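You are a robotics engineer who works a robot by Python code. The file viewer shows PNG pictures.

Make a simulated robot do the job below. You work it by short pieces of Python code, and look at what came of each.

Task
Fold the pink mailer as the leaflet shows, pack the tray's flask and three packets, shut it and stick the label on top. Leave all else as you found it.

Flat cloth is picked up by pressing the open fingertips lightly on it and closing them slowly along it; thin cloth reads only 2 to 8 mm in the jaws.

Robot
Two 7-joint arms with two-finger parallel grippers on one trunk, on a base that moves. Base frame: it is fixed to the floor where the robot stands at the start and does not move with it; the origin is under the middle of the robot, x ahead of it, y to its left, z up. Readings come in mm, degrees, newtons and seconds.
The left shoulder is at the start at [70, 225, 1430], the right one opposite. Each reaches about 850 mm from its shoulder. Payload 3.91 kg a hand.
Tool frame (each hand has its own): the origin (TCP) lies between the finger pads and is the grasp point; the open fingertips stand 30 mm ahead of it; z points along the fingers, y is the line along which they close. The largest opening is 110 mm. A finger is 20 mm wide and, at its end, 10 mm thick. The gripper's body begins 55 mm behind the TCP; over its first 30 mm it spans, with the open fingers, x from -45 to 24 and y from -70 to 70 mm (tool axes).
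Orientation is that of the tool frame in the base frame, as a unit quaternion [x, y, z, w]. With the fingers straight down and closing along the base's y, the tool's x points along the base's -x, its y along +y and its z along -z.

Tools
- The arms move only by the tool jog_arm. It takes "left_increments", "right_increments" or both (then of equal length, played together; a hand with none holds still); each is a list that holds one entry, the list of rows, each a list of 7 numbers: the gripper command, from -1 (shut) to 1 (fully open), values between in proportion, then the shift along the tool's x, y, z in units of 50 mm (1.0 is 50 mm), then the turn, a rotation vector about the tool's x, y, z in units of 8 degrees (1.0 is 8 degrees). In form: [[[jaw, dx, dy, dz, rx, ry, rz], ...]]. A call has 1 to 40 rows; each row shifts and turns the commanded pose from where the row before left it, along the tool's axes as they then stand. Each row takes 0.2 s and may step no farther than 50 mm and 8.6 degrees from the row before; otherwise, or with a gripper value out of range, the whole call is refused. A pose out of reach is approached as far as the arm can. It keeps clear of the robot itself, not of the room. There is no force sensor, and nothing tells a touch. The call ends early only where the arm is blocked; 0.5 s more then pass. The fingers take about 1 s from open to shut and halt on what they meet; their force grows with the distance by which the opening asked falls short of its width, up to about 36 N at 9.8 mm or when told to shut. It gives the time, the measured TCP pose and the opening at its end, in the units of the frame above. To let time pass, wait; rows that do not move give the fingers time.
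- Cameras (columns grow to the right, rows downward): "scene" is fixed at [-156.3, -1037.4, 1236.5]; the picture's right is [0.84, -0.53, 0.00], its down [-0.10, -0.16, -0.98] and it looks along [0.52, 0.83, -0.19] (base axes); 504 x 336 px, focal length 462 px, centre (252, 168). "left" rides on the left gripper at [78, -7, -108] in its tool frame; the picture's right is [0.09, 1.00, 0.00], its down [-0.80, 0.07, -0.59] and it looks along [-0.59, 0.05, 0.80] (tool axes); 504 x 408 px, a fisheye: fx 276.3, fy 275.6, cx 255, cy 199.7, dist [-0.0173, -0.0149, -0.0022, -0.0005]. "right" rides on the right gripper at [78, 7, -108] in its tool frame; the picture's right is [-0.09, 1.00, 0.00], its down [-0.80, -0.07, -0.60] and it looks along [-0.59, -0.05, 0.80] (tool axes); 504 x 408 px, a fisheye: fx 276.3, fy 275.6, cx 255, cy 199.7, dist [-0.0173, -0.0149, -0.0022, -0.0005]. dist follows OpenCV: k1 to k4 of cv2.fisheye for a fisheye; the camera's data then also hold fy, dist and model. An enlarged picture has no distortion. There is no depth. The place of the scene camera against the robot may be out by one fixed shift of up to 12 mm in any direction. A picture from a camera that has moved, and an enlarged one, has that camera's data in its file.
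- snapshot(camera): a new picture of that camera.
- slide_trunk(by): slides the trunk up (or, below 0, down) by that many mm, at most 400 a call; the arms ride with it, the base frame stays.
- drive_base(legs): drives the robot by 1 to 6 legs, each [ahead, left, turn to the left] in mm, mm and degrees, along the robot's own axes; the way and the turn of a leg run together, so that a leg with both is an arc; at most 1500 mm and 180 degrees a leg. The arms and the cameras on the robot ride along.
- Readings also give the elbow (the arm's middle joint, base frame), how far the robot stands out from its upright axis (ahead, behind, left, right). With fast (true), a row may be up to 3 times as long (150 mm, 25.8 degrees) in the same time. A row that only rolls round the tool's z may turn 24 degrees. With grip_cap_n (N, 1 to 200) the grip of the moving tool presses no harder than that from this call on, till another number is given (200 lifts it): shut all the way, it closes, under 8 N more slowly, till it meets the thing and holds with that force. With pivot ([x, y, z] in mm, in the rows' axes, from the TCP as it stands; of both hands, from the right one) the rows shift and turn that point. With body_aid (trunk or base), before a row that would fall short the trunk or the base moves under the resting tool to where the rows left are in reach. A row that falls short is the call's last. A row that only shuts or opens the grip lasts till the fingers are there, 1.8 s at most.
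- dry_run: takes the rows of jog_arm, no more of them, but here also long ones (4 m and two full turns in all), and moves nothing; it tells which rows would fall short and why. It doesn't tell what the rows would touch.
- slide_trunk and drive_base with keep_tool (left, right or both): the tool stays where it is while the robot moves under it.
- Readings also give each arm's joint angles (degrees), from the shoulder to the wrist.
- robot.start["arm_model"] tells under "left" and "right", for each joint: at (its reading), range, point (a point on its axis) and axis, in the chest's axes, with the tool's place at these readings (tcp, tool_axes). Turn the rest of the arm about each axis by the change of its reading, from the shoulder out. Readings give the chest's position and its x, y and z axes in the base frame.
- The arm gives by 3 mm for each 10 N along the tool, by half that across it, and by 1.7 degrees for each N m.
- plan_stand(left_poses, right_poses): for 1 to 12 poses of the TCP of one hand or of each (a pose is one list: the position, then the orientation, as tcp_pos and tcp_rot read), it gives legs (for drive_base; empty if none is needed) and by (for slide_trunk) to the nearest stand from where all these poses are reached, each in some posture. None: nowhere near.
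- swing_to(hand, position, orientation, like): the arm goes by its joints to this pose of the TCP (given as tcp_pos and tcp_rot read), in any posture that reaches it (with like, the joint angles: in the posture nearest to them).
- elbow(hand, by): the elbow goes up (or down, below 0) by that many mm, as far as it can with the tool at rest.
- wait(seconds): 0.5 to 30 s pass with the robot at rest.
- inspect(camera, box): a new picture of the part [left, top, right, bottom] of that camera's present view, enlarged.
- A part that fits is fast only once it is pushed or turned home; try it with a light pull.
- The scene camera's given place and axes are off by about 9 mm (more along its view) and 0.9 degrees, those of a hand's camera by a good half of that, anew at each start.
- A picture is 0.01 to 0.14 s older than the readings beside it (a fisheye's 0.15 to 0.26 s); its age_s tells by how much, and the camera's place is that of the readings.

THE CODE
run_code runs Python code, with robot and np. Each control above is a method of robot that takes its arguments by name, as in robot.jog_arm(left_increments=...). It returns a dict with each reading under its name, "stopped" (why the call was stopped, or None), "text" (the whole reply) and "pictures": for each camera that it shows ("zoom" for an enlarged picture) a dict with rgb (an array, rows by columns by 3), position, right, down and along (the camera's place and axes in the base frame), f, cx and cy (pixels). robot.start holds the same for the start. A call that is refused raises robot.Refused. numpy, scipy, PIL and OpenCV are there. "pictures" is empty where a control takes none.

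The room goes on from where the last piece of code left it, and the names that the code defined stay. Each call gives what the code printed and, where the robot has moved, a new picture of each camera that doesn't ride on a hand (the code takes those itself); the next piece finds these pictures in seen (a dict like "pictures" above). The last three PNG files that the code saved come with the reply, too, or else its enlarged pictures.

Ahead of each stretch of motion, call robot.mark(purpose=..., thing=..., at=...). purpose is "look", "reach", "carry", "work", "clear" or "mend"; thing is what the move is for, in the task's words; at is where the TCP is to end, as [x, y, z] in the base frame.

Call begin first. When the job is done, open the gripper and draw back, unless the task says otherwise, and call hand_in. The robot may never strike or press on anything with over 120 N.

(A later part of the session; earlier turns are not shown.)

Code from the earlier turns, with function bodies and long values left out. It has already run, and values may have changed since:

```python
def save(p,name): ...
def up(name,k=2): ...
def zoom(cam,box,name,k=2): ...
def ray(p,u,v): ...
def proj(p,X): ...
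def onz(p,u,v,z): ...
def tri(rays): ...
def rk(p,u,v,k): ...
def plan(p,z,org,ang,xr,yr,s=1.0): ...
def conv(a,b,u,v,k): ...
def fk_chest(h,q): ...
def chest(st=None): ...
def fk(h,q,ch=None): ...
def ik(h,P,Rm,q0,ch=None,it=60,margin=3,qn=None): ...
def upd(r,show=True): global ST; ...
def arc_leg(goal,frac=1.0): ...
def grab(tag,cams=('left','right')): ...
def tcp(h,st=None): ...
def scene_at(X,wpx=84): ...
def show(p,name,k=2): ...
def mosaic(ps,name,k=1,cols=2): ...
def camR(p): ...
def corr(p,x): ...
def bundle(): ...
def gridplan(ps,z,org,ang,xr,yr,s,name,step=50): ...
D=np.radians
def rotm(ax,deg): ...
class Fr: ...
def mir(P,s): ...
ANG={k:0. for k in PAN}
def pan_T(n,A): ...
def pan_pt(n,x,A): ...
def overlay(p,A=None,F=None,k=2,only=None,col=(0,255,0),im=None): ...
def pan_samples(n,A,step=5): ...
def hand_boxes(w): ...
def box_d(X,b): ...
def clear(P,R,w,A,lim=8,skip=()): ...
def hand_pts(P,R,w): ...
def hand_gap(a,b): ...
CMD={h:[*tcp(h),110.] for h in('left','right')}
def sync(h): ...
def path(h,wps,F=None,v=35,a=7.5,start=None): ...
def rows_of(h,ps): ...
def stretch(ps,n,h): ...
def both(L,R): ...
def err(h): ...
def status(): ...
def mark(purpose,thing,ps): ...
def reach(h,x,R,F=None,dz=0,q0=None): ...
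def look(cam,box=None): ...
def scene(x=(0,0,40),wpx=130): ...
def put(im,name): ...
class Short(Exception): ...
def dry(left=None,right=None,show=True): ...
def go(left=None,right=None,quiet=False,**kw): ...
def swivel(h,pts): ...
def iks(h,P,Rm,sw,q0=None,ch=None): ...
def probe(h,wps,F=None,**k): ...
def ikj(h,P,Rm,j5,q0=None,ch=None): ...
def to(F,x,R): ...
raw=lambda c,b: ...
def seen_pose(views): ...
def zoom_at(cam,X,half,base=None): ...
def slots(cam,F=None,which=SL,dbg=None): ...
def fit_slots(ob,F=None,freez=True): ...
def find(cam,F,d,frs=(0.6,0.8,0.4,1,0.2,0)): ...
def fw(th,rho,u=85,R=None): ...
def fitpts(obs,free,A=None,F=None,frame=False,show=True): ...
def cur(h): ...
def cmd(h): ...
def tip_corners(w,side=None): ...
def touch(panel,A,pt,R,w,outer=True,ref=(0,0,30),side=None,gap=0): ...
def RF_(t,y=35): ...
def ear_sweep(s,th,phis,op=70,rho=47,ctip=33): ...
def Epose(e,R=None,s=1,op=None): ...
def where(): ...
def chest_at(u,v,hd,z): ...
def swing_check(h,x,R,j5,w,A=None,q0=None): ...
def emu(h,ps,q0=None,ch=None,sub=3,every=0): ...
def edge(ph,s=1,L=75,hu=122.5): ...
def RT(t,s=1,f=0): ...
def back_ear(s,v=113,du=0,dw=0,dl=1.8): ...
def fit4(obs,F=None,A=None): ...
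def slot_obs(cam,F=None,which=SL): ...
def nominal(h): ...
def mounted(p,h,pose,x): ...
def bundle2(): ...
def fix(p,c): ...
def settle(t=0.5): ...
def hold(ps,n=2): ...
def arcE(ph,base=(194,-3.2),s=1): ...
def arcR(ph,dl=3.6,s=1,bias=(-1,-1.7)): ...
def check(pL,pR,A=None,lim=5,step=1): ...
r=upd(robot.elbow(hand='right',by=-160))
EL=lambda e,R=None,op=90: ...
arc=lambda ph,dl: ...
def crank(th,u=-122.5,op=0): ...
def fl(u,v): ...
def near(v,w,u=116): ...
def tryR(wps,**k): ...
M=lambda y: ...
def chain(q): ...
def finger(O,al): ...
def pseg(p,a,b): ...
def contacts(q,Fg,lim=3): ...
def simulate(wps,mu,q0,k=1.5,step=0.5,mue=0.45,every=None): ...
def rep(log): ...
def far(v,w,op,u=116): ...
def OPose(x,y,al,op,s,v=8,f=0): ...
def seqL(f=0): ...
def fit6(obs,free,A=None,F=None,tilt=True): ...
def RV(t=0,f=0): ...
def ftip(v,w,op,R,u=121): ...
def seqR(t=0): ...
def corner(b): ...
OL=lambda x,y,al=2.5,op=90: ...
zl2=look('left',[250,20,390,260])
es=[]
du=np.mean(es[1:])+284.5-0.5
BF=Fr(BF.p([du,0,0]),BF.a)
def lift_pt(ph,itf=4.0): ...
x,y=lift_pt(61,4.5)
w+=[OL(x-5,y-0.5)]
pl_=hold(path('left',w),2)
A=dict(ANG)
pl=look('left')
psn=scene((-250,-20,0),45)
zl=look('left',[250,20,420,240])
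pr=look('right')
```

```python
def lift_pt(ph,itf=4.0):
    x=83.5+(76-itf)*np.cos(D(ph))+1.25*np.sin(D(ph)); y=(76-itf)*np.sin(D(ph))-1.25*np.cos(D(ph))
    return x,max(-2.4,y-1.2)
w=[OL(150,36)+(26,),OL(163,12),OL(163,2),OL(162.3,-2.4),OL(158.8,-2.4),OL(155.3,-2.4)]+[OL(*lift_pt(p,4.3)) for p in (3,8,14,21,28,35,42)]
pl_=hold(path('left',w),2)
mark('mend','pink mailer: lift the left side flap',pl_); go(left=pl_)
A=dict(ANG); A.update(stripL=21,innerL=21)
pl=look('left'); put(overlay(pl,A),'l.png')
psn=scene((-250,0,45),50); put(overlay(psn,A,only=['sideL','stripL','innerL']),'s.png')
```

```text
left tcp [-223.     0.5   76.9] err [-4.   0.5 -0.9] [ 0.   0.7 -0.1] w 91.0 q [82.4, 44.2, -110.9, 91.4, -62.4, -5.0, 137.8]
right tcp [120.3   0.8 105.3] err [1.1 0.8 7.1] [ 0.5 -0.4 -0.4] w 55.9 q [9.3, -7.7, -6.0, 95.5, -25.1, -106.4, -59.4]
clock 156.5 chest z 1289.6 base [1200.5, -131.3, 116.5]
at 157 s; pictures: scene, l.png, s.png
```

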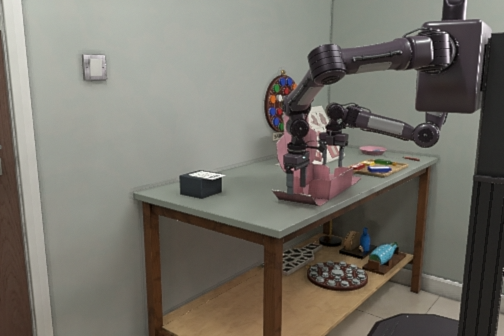

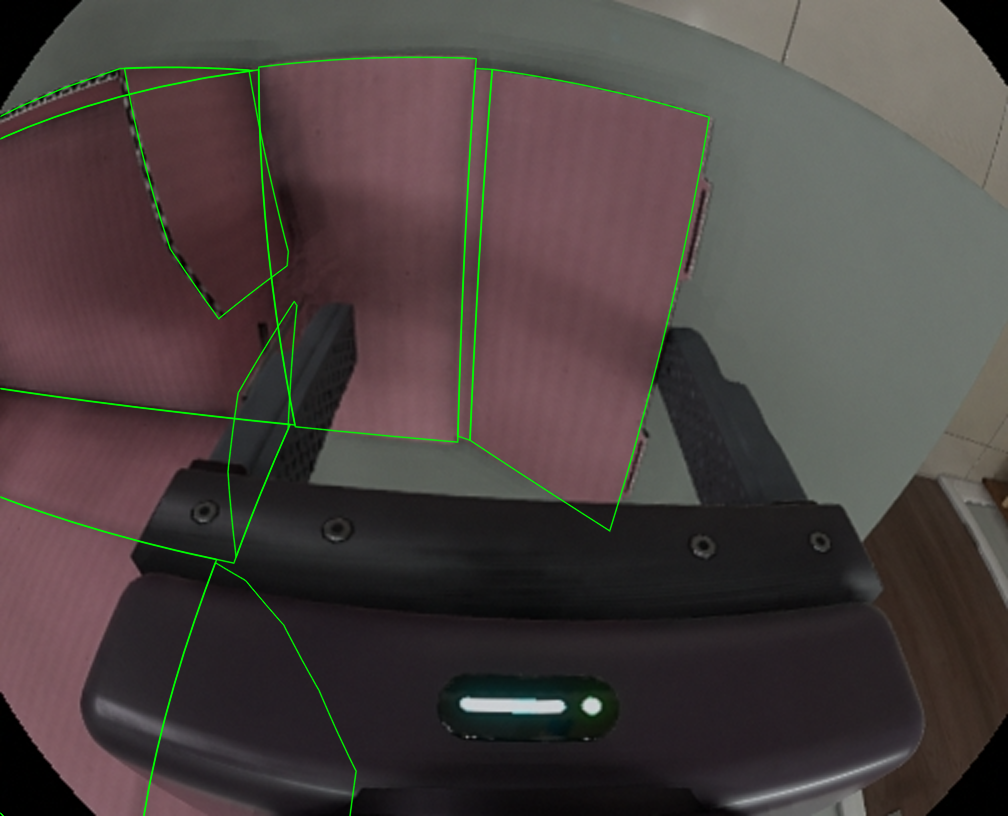

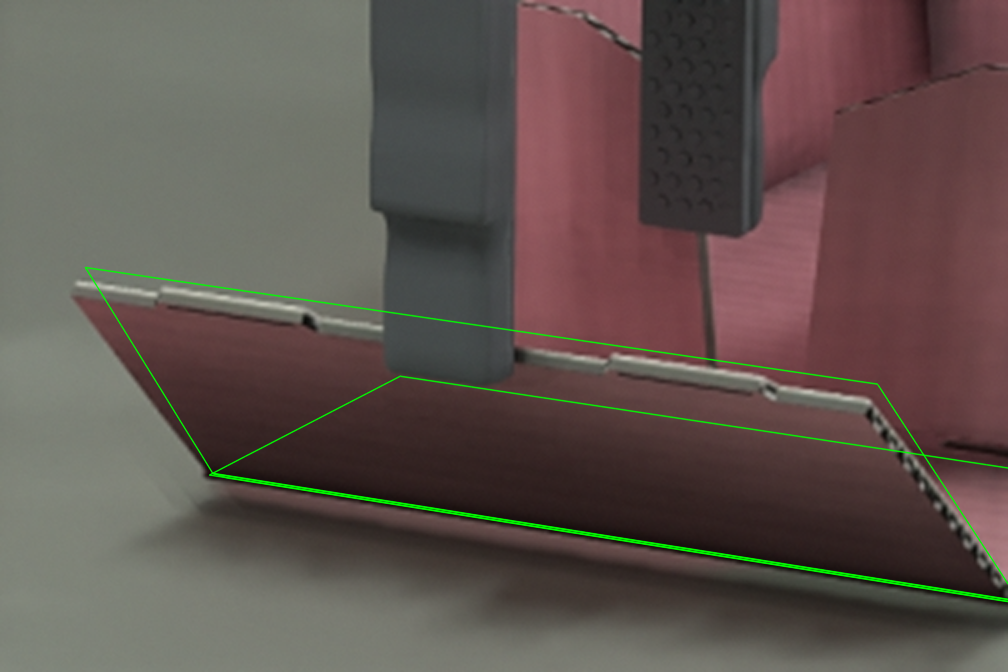

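```python
w=[OL(*lift_pt(49,4.5)),OL(*lift_pt(55,5)),OL(*lift_pt(61,6.5)),OL(112,57,8),OL(104,51,14),OL(95,46,20),OL(85,50,20),OL(72,63,16),OL(57,77,12)]
pl_=hold(path('left',w),2)
mark('work','pink mailer: raise the left side wall',pl_); go(left=pl_)
A=dict(ANG); A.update(sideL=45,stripL=20,innerL=20,earFL=85,earBL=85)
pl=look('left'); put(overlay(pl,A),'l.png')
psn=scene((-170,0,60),80); put(overlay(psn,A,only=['sideL','stripL','innerL','earFL']),'s.png')
```

```text
left tcp [-144.    -1.2  114.7] err [ 0.2 -1.2 -1. ] [-0.   0.1 -0. ] w 90.6 q [83.2, 42.1, -106.3, 95.6, -60.0, -0.1, 143.5]
right tcp [120.4   0.8 105.2] err [1.2 0.8 7. ] [ 0.4 -0.2 -0.4] w 55.9 q [9.2, -7.7, -6.1, 95.3, -25.1, -106.1, -59.4]
clock 158.8 chest z 1291.6 base [1200.5, -131.3, 116.5]
at 159 s; pictures: scene, l.png, s.png
```

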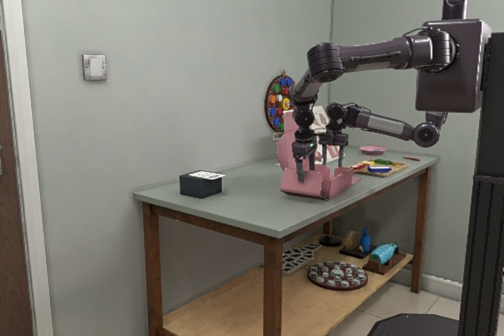

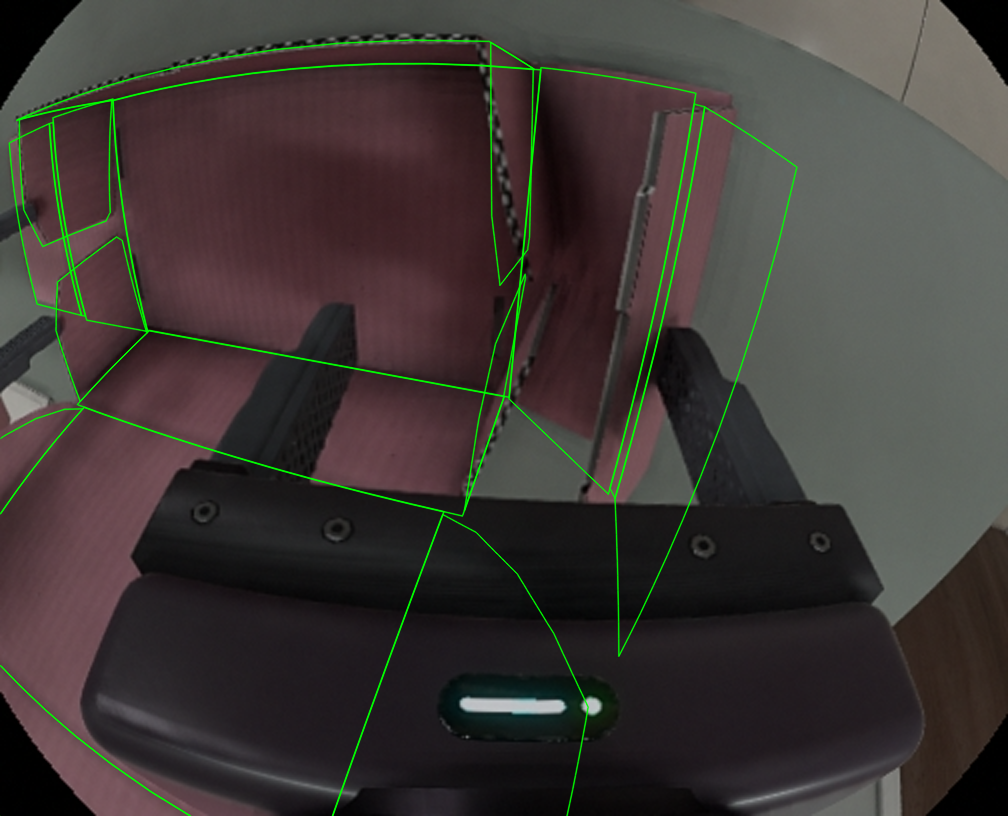

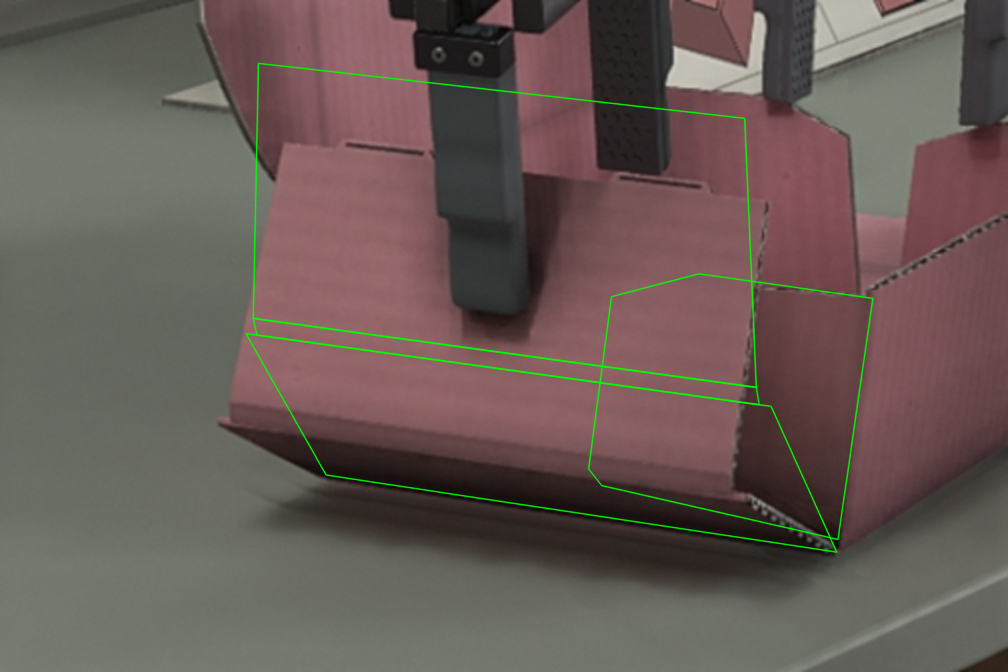

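```python
obs=[(psn,2,'sideL',(-202.5,-80),(750,497)),(psn,2,'sideL',(-202.5,80),(218,424)),(psn,2,'innerL',(-284.5,-73),(766,203)),(psn,2,'innerL',(-284.5,73),(284,144)),(pl,2,'innerL',(-284.5,-73),(658,113)),(pl,2,'sideL',(-202.5,-80),(731,95))]
A=dict(ANG); A.update(sideL=27,stripL=42,innerL=42)
A1,_=fitpts(obs,['sideL','stripL','innerL'],A)
P=chain(np.radians([A1['sideL'],A1['stripL'],A1['innerL']])); print(P.round(1), 'd',np.linalg.norm(P[1]-[57,77]))
zl=look('left',[215,20,345,230]); put(overlay(zl,A1,only=['sideL','earFL','earBL']),'l.png'); show(zl,'l2.png')
for e in('earFL','earBL'): print(e,pan_pt(e,(-193,-82 if e=='earFL' else 82),A1).round(1))
```

```text
{'sideL': np.float64(24.6), 'stripL': np.float64(52.5), 'innerL': np.float64(35.3)} [] res [1.1 0.9 1.1 1.6 1.9 2.1]
[[  0.    0. ]
 [ 70.4  32.3]
 [ 71.8  38.2]
 [ 42.8 108.4]] d 46.6548356290891
earFL [-138.4  -11.    10.2]
earBL [-139.6   11.3   10.1]
at 159 s; pictures: l.png, l2.png
```

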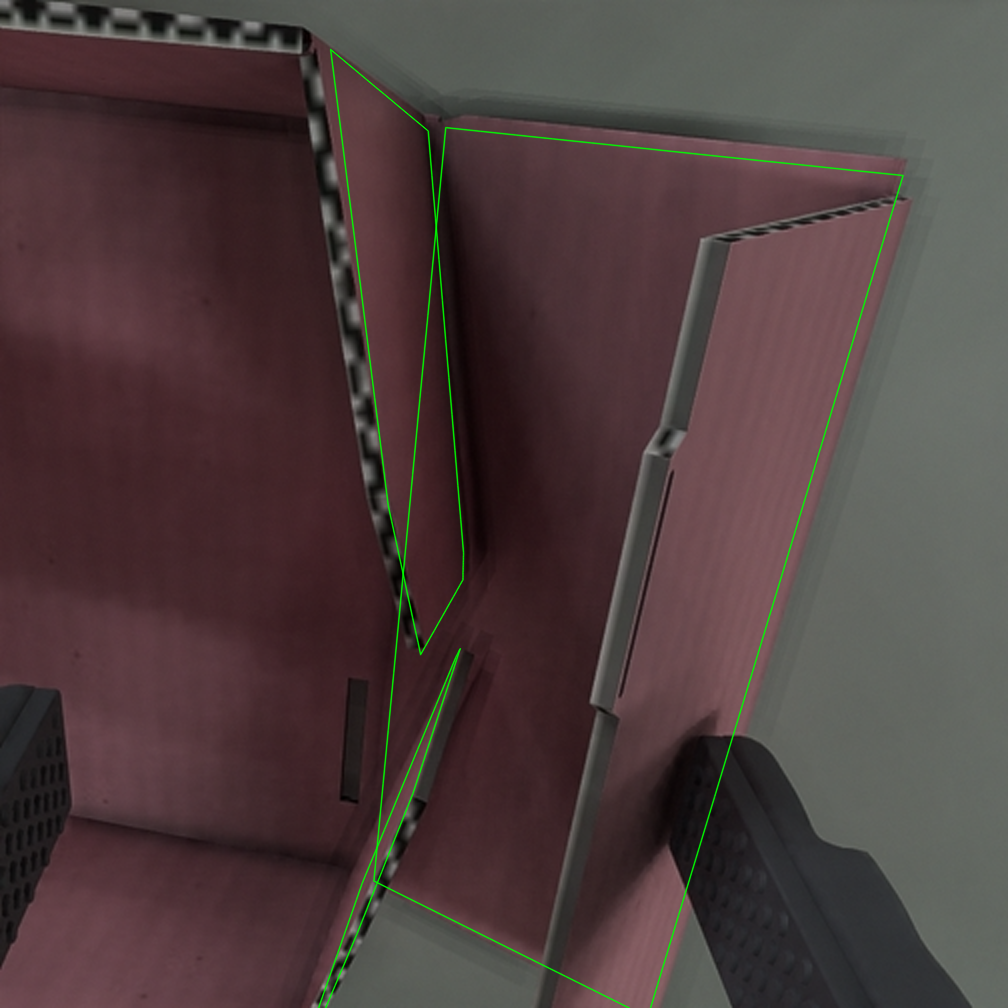

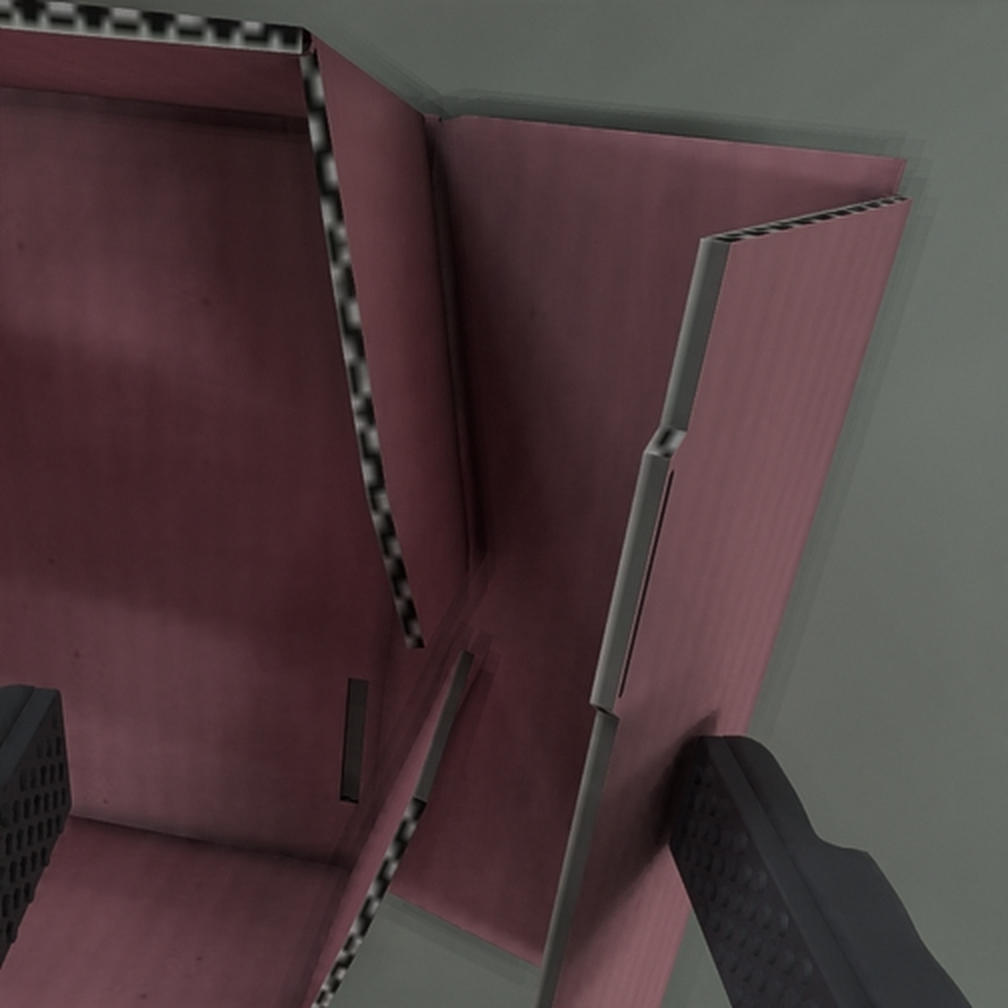

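```python
circ=lambda ps_,al,r=98: OL(r*np.cos(D(ps_)),r*np.sin(D(ps_)),al)
w=[circ(55,11.5,96.5),circ(58,11,97),circ(64,10),circ(72,8),circ(80,6),circ(88,4),circ(95,2),circ(101,1),circ(106,0),circ(110,0),circ(113,0,97)]
pl_=hold(path('left',w),2)
PR,RR=cmd('right'); print(PR,CMD['right'][2])
rw=[(0,63),(2,69),(4,69),(4,69),(4,69),(4,69),(4,63),(2.5,57),(0.5,53),(-1,53),(-1,53)]
pr_=hold(path('right',[(PR+[0,0,dz],RR,o) for dz,o in rw]),2)
mark('work','pink mailer: raise the left side wall',pl_); go(left=pl_,right=pr_)
A=dict(ANG); A.update(sideL=85,stripL=45,innerL=42,earFL=90,earBL=90,front=85,back=85)
pl=look('left'); put(overlay(pl,A),'l.png')
pr=look('right'); put(overlay(pr,A,only=['earBR','earFR','sideR','front','back']),'r.png')
psn=scene((-110,0,60),80); put(overlay(psn,A,only=['sideL','stripL','innerL','earFL']),'s.png')
```

```text
[ 1.19203728e+02 -5.76856205e-15  9.81078398e+01] 57.0
left tcp [-41.4  -1.6 119.5] err [ 0.7 -1.6  0.2] [ 0.   0.  -0.4] w 90.3 q [85.6, 16.8, -106.9, 84.7, -71.5, -2.6, 159.0]
right tcp [120.5   0.6 105. ] err [1.3 0.6 7.8] [ 0.9 -0.3 -0.5] w 52.9 q [9.2, -7.7, -6.4, 95.8, -25.1, -106.4, -59.1]
clock 161.5 chest z 1287.5 base [1200.5, -131.3, 116.5]
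at 162 s; pictures: scene, l.png, r.png, s.png
```

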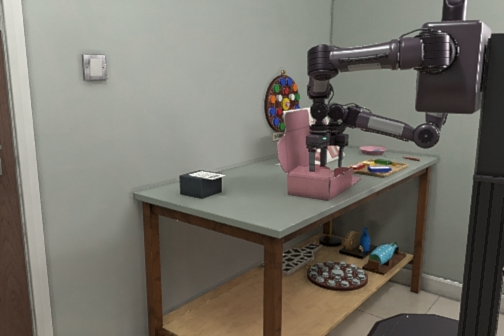

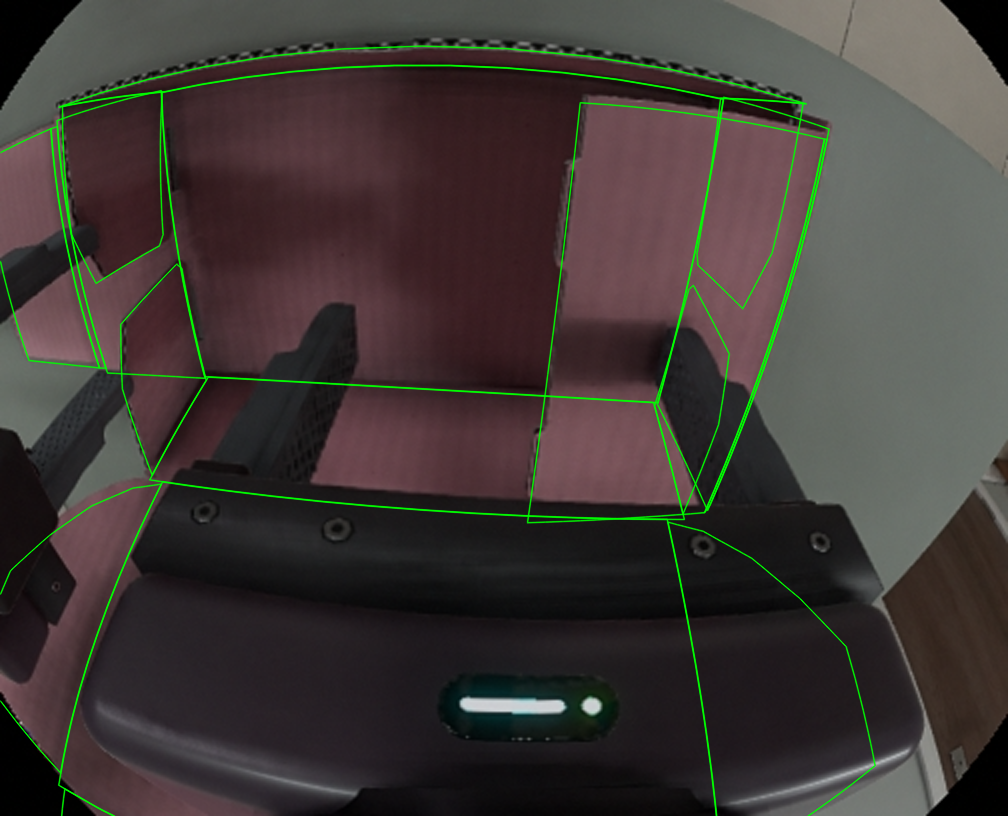

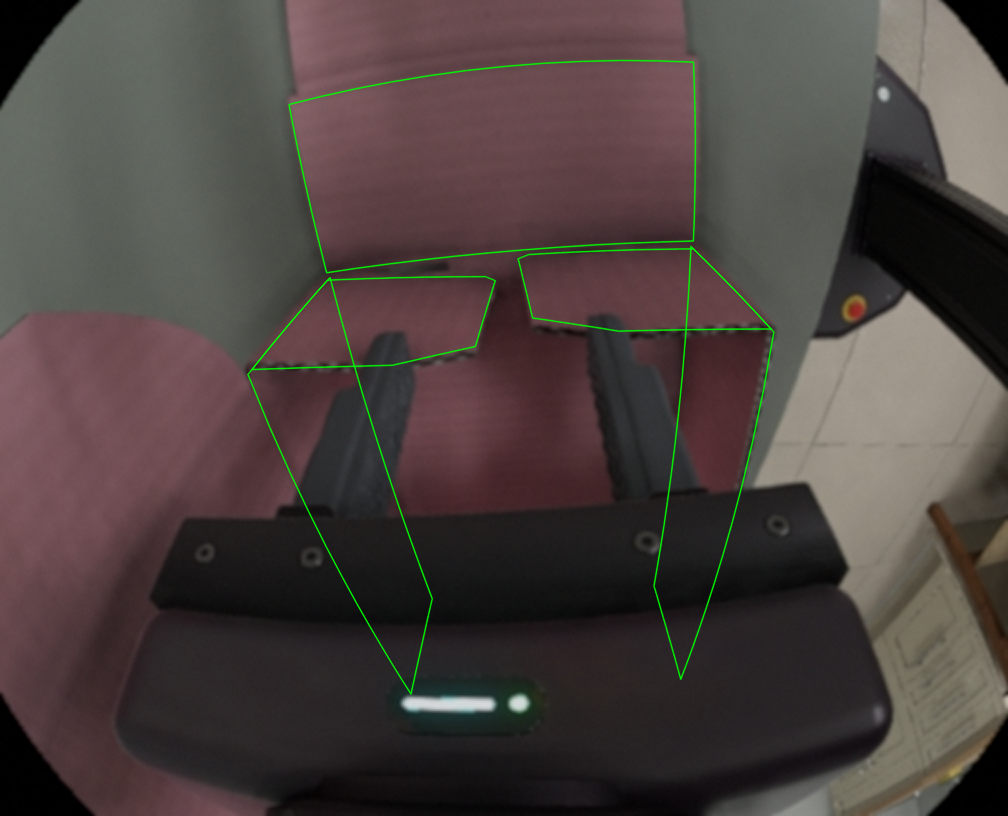

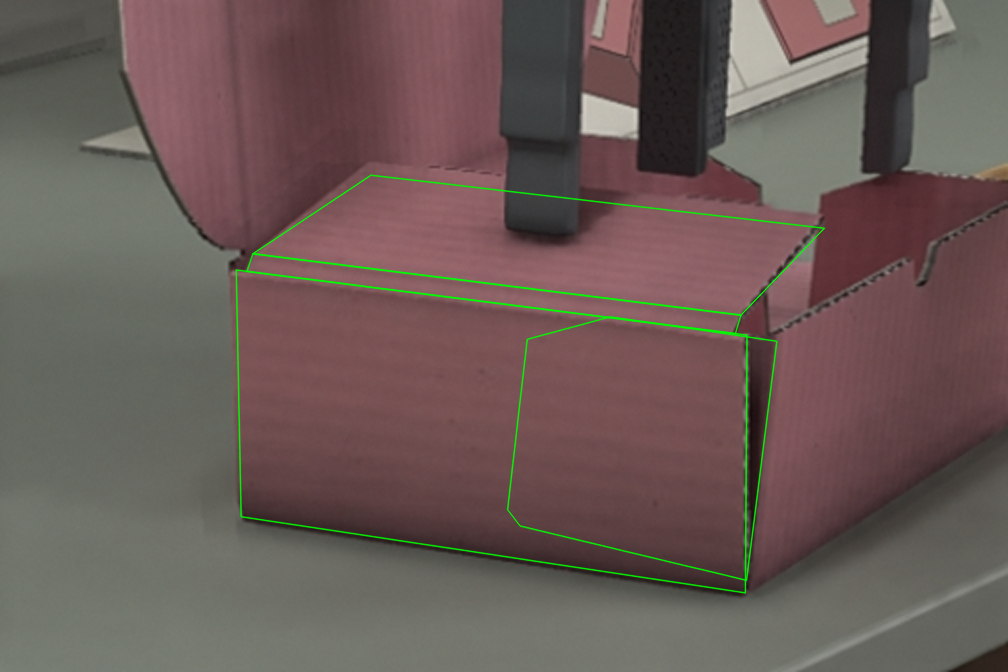

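```python
def Cpt(g,rho,al):
    c=np.array([-6-rho*np.cos(D(g))-1.25*np.sin(D(g)),77.5-rho*np.sin(D(g))+1.25*np.cos(D(g))])
    return c-9*np.array([np.cos(D(al)),-np.sin(D(al))])
plan_=[(10,33,-1,90),(22,37,-3,76),(34,42,-6,60),(45,48,-9,44),(55,53,-12,28),(63,58,-14,12),(69,61,-16,0),(74,63,-17,0)]
w=[OL(-44,84,0)]+[OL(*Cpt(g,r,al),al,op) for g,r,al,op in plan_]
pl_=path('left',w)
ops=[p[2] for p in pl_]; pl_=[(p[0],p[1],0.5*(ops[i]+ops[min(i+1,len(ops)-1)])) for i,p in enumerate(pl_)]
pl_=hold(pl_,3); print([round(p[2]) for p in pl_])
mark('work','pink mailer: roll the left inner wall down',pl_); go(left=pl_)
ANG.update(sideL=89,stripL=80,innerL=85,earFL=90,earBL=90,front=85,back=85)
pl=look('left'); put(overlay(pl),'l.png')
pr=look('right'); put(overlay(pr,only=['earBR','earFR','sideR','front','back']),'r.png')
psn=scene((-110,0,60),80); put(overlay(psn,only=['sideL','stripL']),'s.png')
```

```text
[90, 83, 68, 52, 36, 20, 9, 3, 0, 0, 0, 0, 0]
left tcp [-36.3   0.1  31.2] err [3.8 0.1 1. ] [ 0.1 -0.5 -0.2] w 0.0 q [78.4, -5.6, -122.5, 58.4, -72.6, -0.3, 159.4]
right tcp [120.7   0.6 104.9] err [1.5 0.6 7.7] [ 0.9  0.  -0.3] w 52.9 q [9.1, -7.5, -6.4, 95.3, -25.1, -105.7, -59.2]
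clock 164.5 chest z 1291.4 base [1200.5, -131.3, 116.5]
at 165 s; pictures: scene, l.png, r.png, s.png
```

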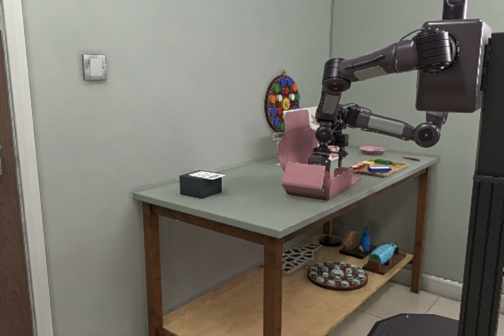

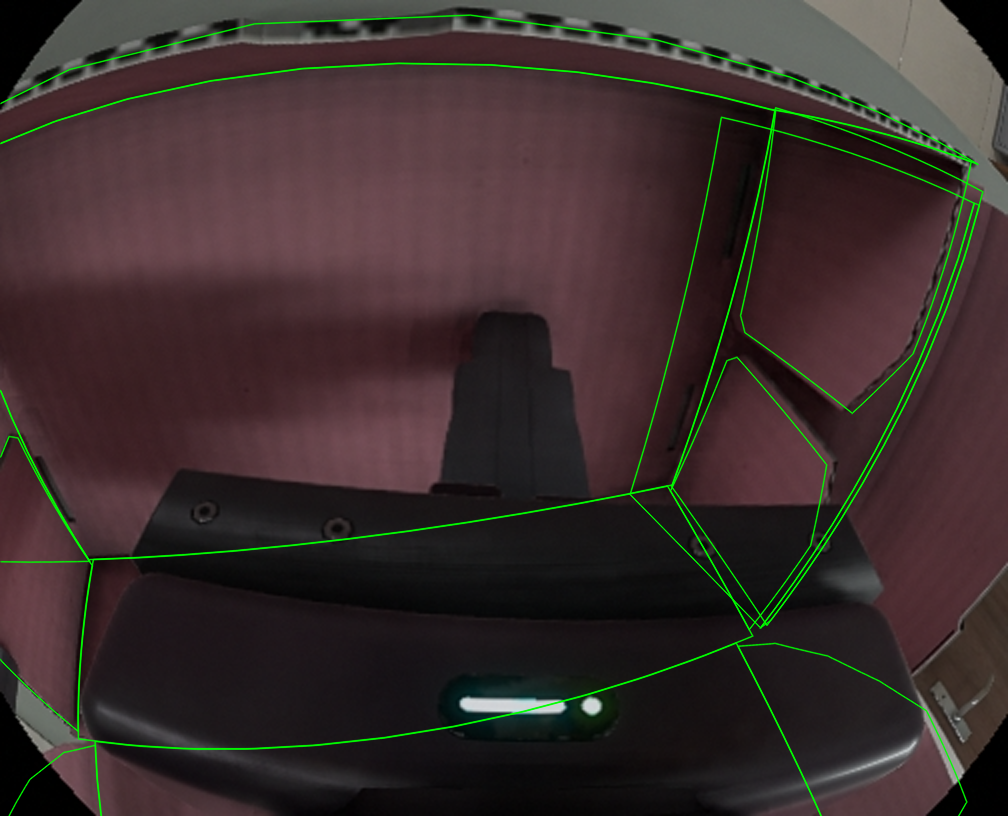

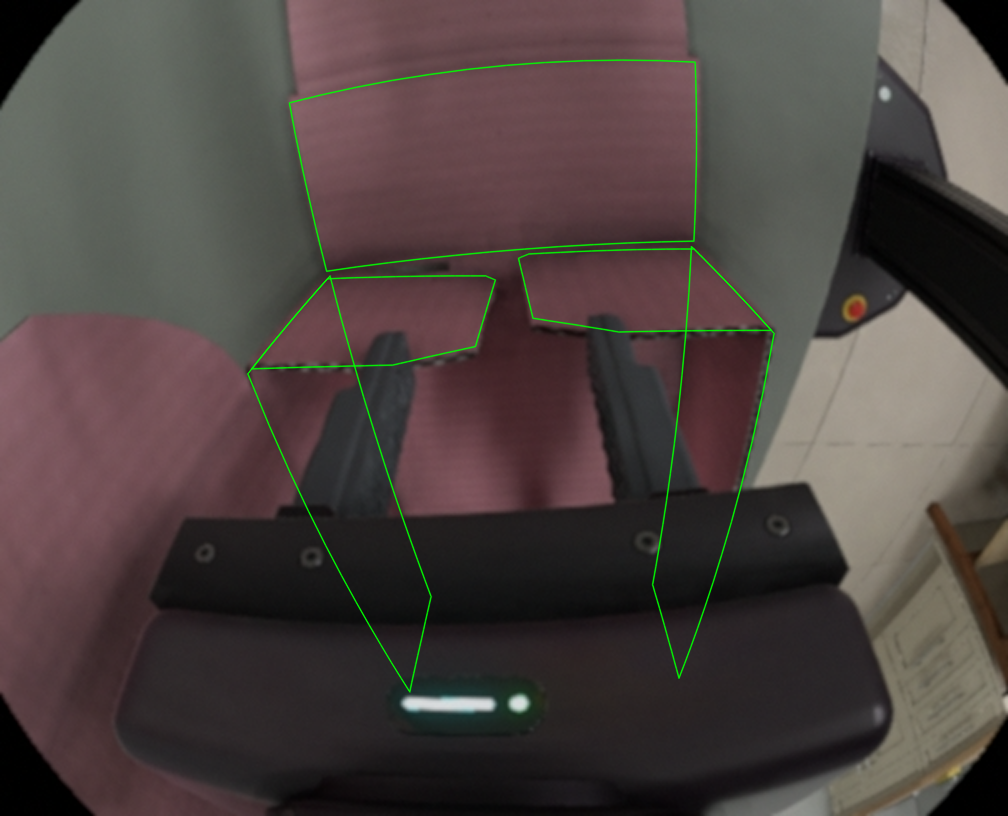

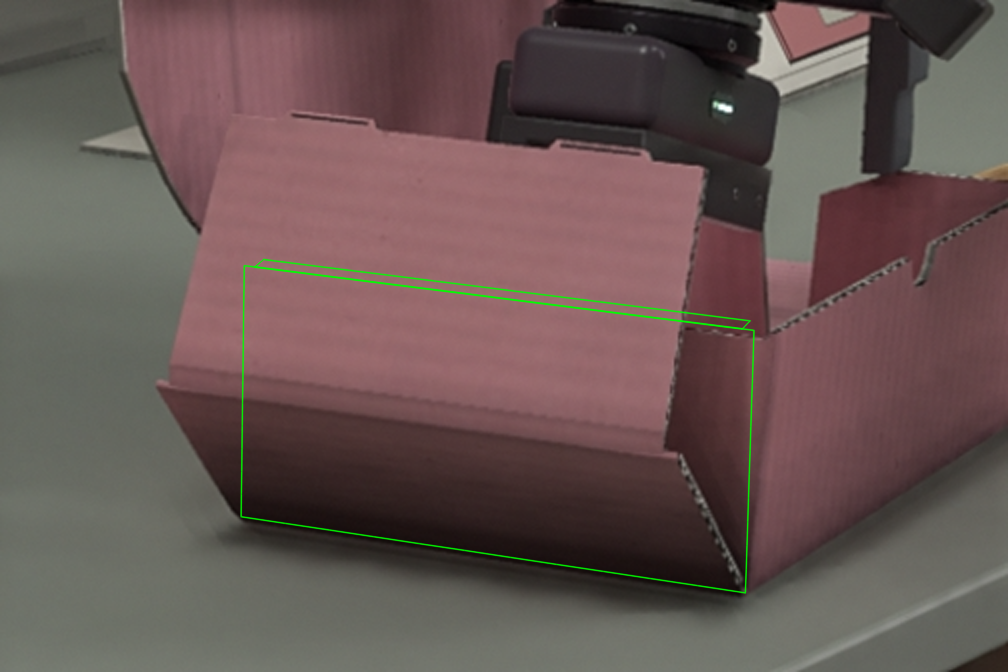

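```python
def Epose(e,R,s,op): return np.asarray(e,float)-R@np.array([0,-s*op/2,30])
obs=[(psn,2,'sideL',(-202.5,-80),(679,456)),(psn,2,'sideL',(-202.5,80),(157,383)),(psn,2,'innerL',(-284.5,-73),(704,170)),(psn,2,'innerL',(-284.5,73),(232,114))]
A=dict(ANG); A.update(sideL=47,stripL=36,innerL=36)
A1,_=fitpts(obs,['sideL','stripL','innerL'],A); ANG.update(A1)
print(chain(np.radians([A1['sideL'],A1['stripL'],A1['innerL']])).round(1))
side=lambda th,al,op=38: OL(66*np.cos(D(th-1.3)),66*np.sin(D(th-1.3)),al,op)
w1=[OL(-62,70,-8,4)+(40,),OL(-35,125,5,16)+(35,),OL(5,143,17,28)+(30,),OL(55,135,28,38)+(30,),OL(92,100,38,38)+(30,),OL(90,68,40,38)+(22,),OL(72,50,40,38)+(16,)]
w2=[side(40,40),side(50,39),side(60,36),side(70,33),side(79,29),side(86,25),side(89.5,20)]
pl_=path('left',w1+w2); print(len(pl_)); dry(left=pl_)
check(path('left',w1),None,ANG,lim=8)
```

```text
{'sideL': np.float64(43.2), 'stripL': np.float64(31.8), 'innerL': np.float64(39.8)} [] res [0.4 0.5 0.4 0.4]
[[  0.    0. ]
 [ 56.5  53.1]
 [ 58.   58.9]
 [ 26.1 127.8]]
21
every row is in reach
0 l [-48.  -0.  65.] 2 low 33 {} gap 22
1 l [-57.  -0.  99.] 4 low 68 {} gap 48
2 l [-71.   0. 128.] 10 low 97 {} gap 81
3 l [-85.  -0. 156.] 16 low 124 {} gap 102
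4 l [-105.   -0.  166.] 22 low 132 {} gap 128
5 l [-125.   -0.  176.] 28 low 140 {} gap 154
6 l [-151.   -0.  173.] 33 low 135 {} gap 187
7 l [-177.    0.  170.] 38 low 130 {} gap 212
8 l [-199.    0.  153.] 38 low 112 {} gap 233
9 l [-220.    0.  135.] 38 low 94 {} gap 254
10 l [-220.   -0.  119.] 38 low 78 {} gap 256
11 l [-220.   -0.  103.] 38 low 62 {} gap 258
12 l [-211.   -0.   94.] 38 low 53 {'innerL/tip-1': 0.4} gap 251
13 l [-202.   -0.   85.] 38 low 44 {'innerL/tip-1': -4.8} gap 245
at 165 s; pictures: scene
```

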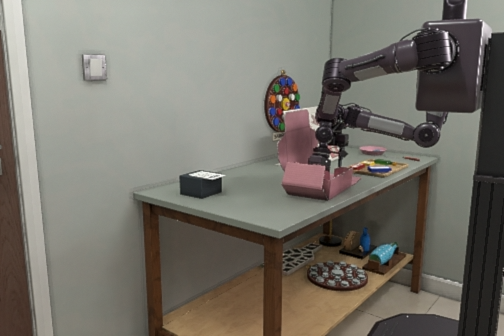

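```python
w1=[OL(-60,70,-8,4)+(40,),OL(-33,125,5,16)+(35,),OL(8,144,17,28)+(35,),OL(56,133,28,38)+(35,),OL(86,102,37,38)+(30,),OL(88,72,40,38)+(30,),OL(74,56,40,38)+(22,),OL(58,50,40,38)]
pl_=path('left',w1); mark('mend','pink mailer: left side flap from outside again',pl_); 
w2=[side(50,39),side(60,36),side(70,33),side(79,29),side(86,24),OL(2.6,65,18,38),OL(2.4,62,12,38),OL(2.2,57,6,38)]
pl_=hold(path('left',w1+w2),2); mark('mend','pink mailer: stand the left side wall up again',pl_); go(left=pl_)
ANG.update(sideL=89,stripL=55,innerL=62)
pl=look('left'); put(overlay(pl),'l.png')
psn=scene((-110,0,60),80); put(overlay(psn,only=['sideL','stripL']),'s.png')
```

```text
left tcp [-112.4   -0.4   90.5] err [-1.  -0.4  1.6] [ 0.3 -0.3 -0. ] w 37.8 q [84.5, 31.2, -111.7, 90.8, -60.0, -2.3, 150.1]
right tcp [120.7   0.5 103.4] err [1.5 0.5 6.2] [ 0.9 -0.1 -0.4] w 52.9 q [9.1, -7.5, -6.4, 95.5, -25.1, -105.8, -59.1]
clock 169.5 chest z 1289.5 base [1200.5, -131.3, 116.5]
at 169 s; pictures: scene, l.png, s.png
```

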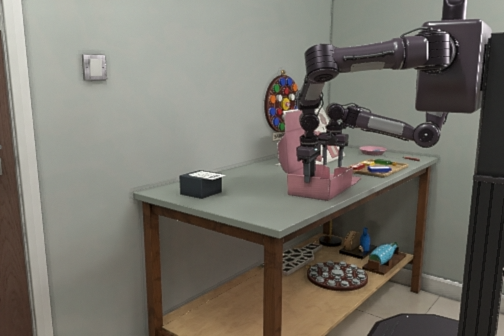

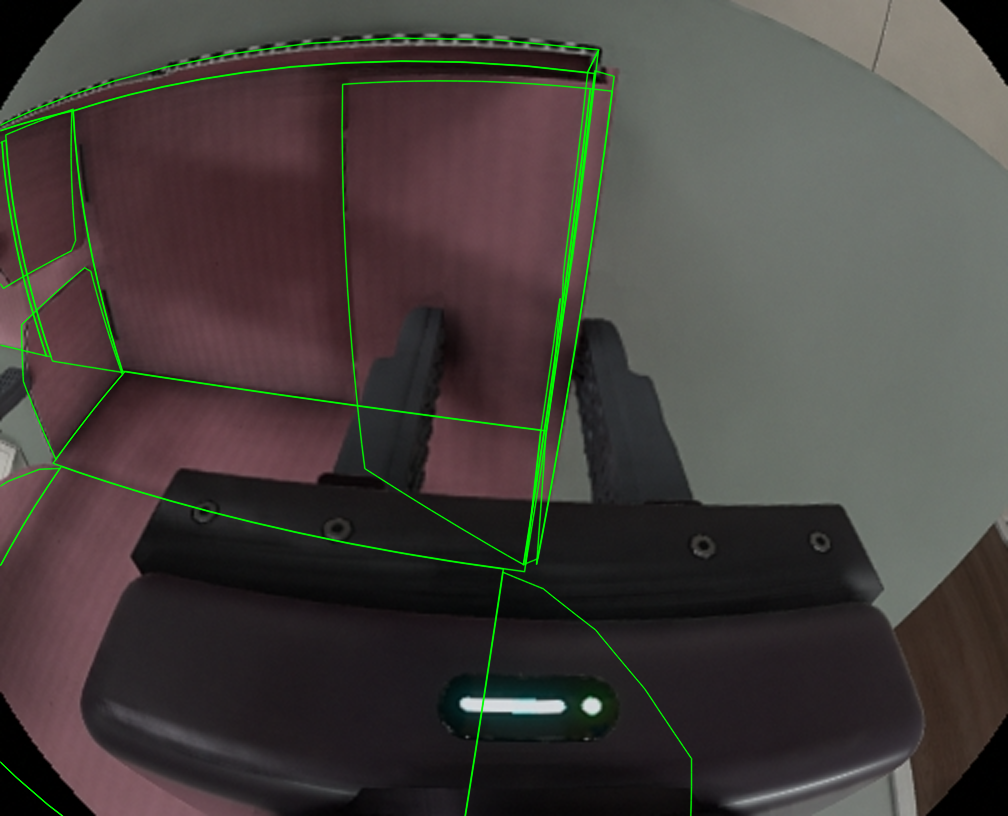

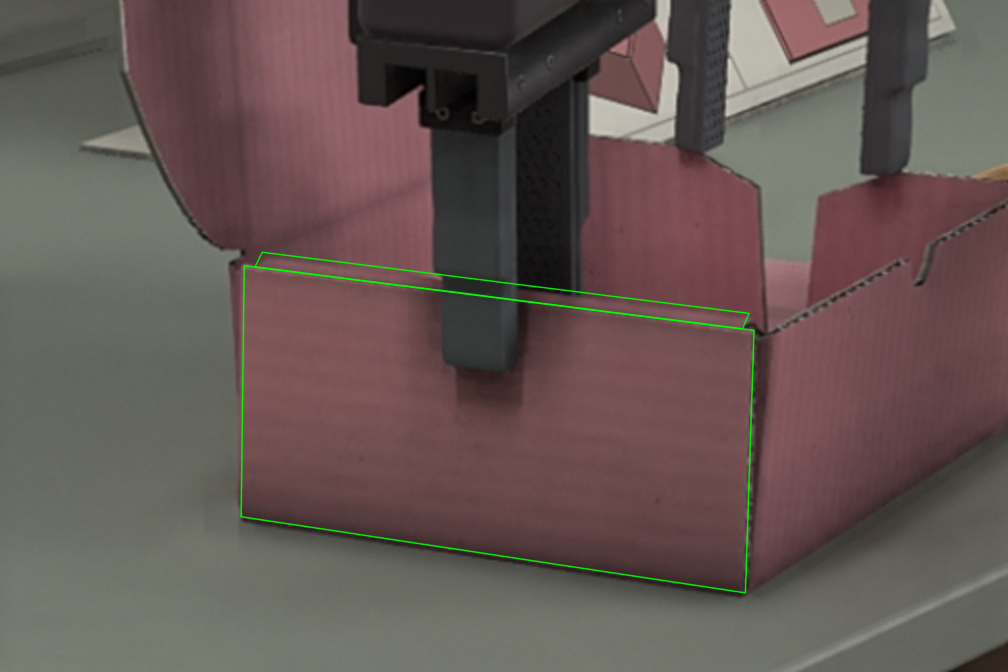

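```python
w=[OL(2.6,46,2,36),OL(2.6,35,0,30),OL(2.8,26,-1,23),OL(2.8,22,-2,16),OL(2.2,21,-2,10),OL(-0.2,21,-2,3.5),OL(-0.2,21,-2,3.5),OL(-0.2,21,-2,3.5),OL(-0.2,19,-2,3.5),OL(-0.2,17.5,-2,3.5)]
pl_=hold(path('left',w),2); mark('work','pink mailer: press the left inner wall home',pl_); r=go(left=pl_); print(r['text'][:900])
ANG.update(sideL=90,stripL=90,innerL=90)
pl=look('left'); put(overlay(pl,only=['sideL','innerL','front']),'l.png')
zl=look('left',[190,20,320,220]); show(zl,'l2.png')
psn=scene((-110,0,60),80); put(overlay(psn,only=['sideL','stripL']),'s.png')
```

```text
STOPPED: stopped in row 6 (right hand): the arm was blocked; the commanded pose is now the measured one
clock: 171.0
left_tcp_pos: [881.2, 243.4, 844.1]
left_tcp_rot: [0.855, -0.519, 0.003, -0.005]
left_grip_width: 11.9
left_joint angles: [83.1, 25.8, -114.9, 85.6, -61.1, -3.9, 151.0]
left_elbow: [746.8, 26.9, 1247.0]
right_tcp_pos: [1091.0, 353.2, 888.1]
right_tcp_rot: [0.971, 0.237, -0.001, -0.008]
right_grip_width: 56.2
right_joint angles: [9.2, -7.8, -6.2, 95.9, -25.2, -106.4, -59.4]
right_elbow: [1304.1, 73.4, 1000.0]
left joints allow a turn about the tool's z of: [340.0, -30.0]
trunk travel left (down, up): [-784.0, 156.0]
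robot x, y, heading: [1200.4, -131.3, 116.5]
stands out: [538.0, 265.0, 419.0, 286.0]
chest position: [1200.0, -126.9, 1288.4]
chest axes: [[-0.4458, 0.8951, -0.0035], [-0.8951, -0.4458, -0.0008], [-0.0023, 0.0027, 1.0]]
stopped in row 6 (right hand): the arm was blocked; the commanded pose is now the measured one
left tcp [-115.9    2.2   62.1] err [ 6.1  2.2 14.6] [-0.  -2.7 -0.2] w 11.9 q [83.1, 25.8, -114.9, 85.6, -61.1, -3.9, 151.0]
right tcp [120.9   2.  106.1] err [1.7 2.  8.9] [ 0.9 -0.1 -0.2] w 56.2 q [9.2, -7.8, -6.2, 95.9, -25.2, -106.4, -59.4]
clock 171.0 chest z 1288.4 base [1200.4, -131.3, 116.5]
Traceback (most recent call last):
  File "code121", line 2, in <module>
    pl_=hold(path('left',w),2); mark('work','pink mailer: press the left inner wall home',pl_); r=go(left=pl_); print(r['text'][:900])
                                                                                                  ~~^^^^^^^^^^
  File "code19", line 20, in go
    print(r['text']); status(); raise Short('stopped')
                                ^^^^^^^^^^^^^^^^^^^^^^
Short: stopped
at 171 s; pictures: scene
```

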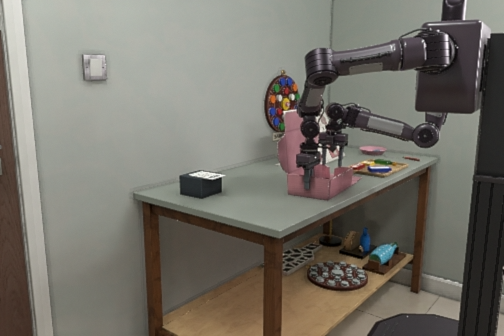

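```python
sync('left'); sync('right')
ANG.update(sideL=90,stripL=85,innerL=90)
pl=look('left'); put(overlay(pl,only=['sideL','innerL','front']),'l.png')
pr=look('right'); put(overlay(pr,only=['earBR','earFR','sideR','front','back']),'r.png')
psn=scene((0,0,60),120); put(overlay(psn,only=['sideL','stripL','earFR','earBR']),'s.png')
print(CMD['left'][2],CMD['right'][2])
```

```text
3.5 53.0
at 171 s; pictures: l.png, r.png, s.png
```

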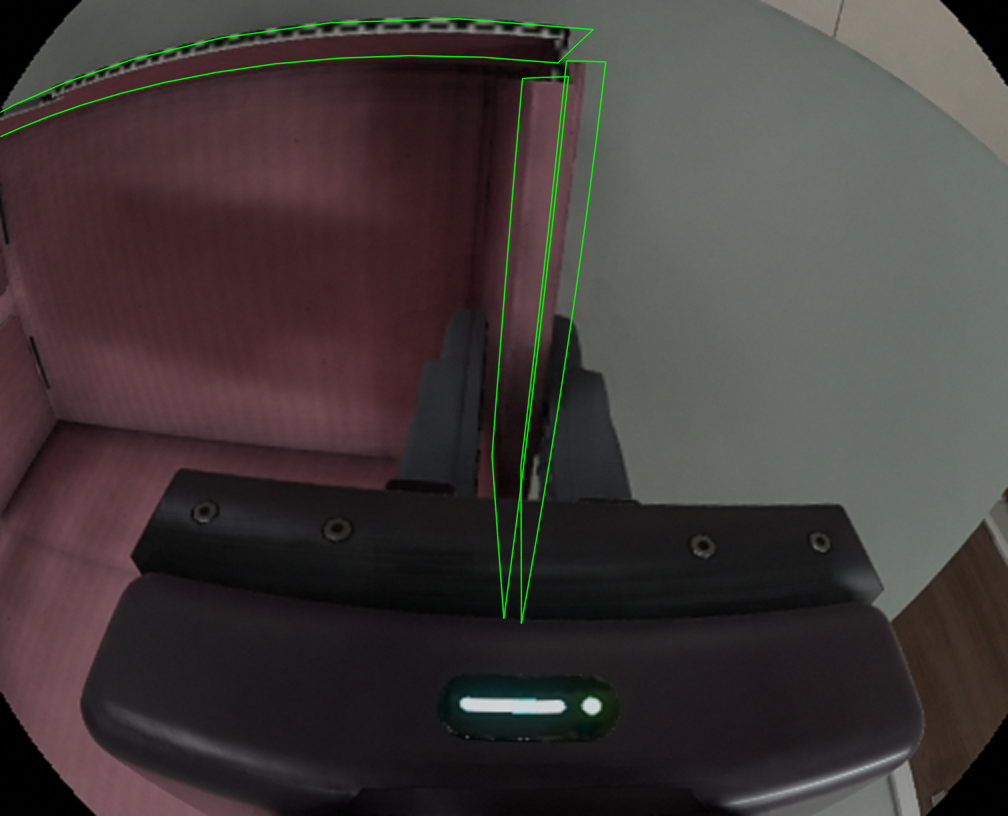

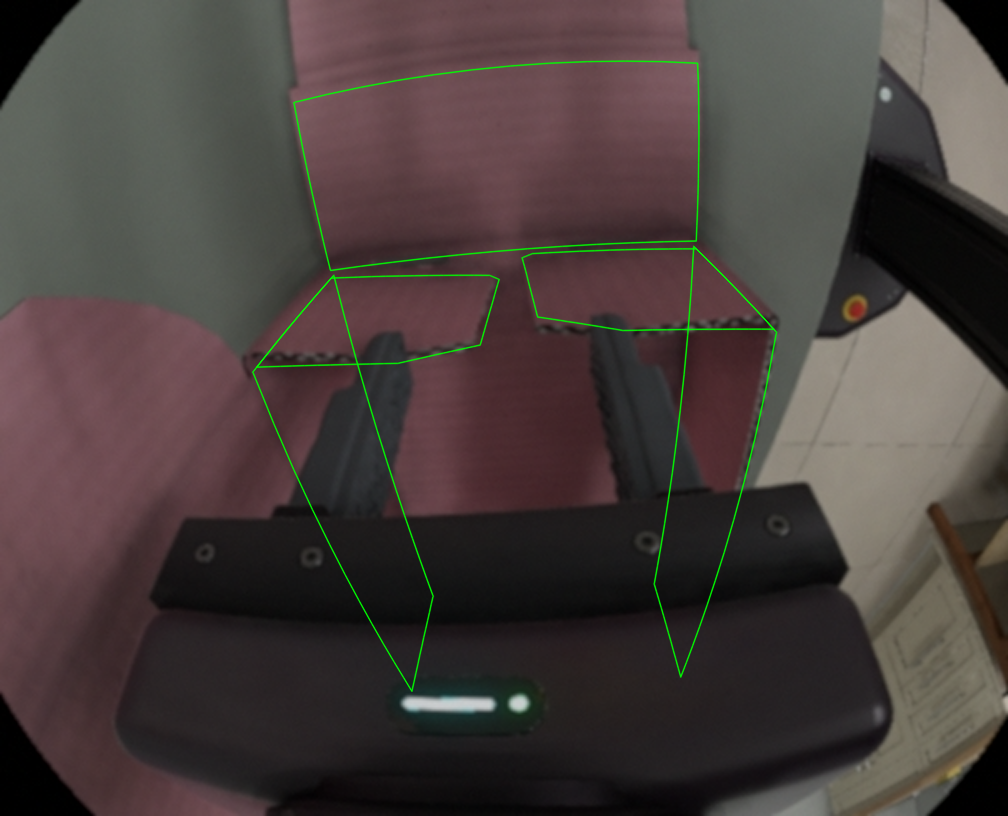

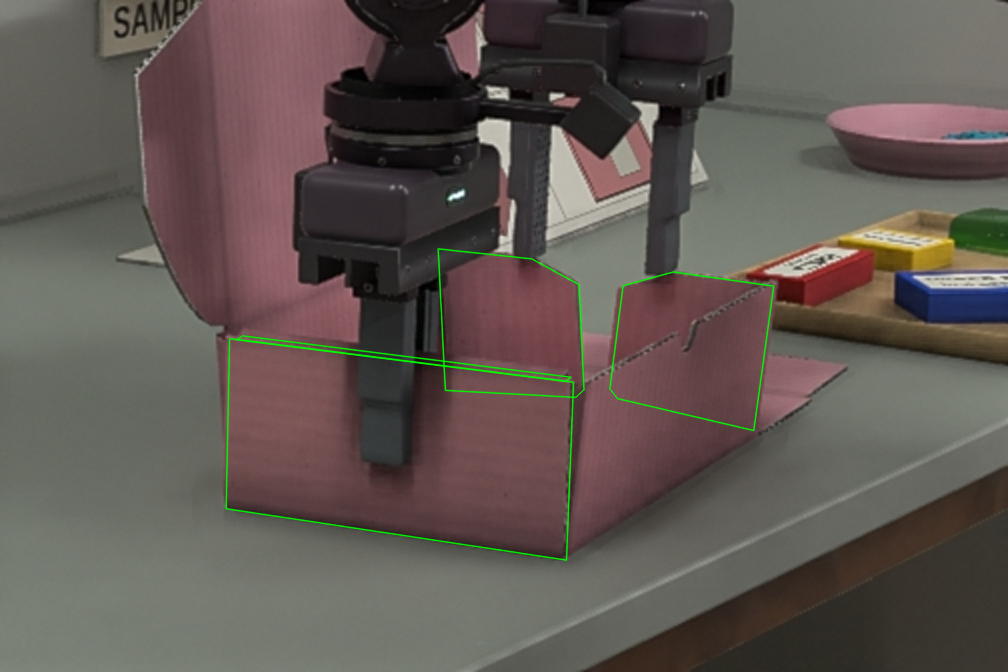

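```python
zl=look('left',[205,10,315,130]); show(zl,'l2.png')
zl1=look('left',[0,0,330,260]); put(overlay(zl1,only=['floor','front','earBR','earFR']),'l.png')
zr=look('right',[110,20,400,230]); put(overlay(zr,only=['earBR','earFR','sideR']),'r.png')
```

```text
at 171 s; pictures: l2.png, l.png, r.png
```

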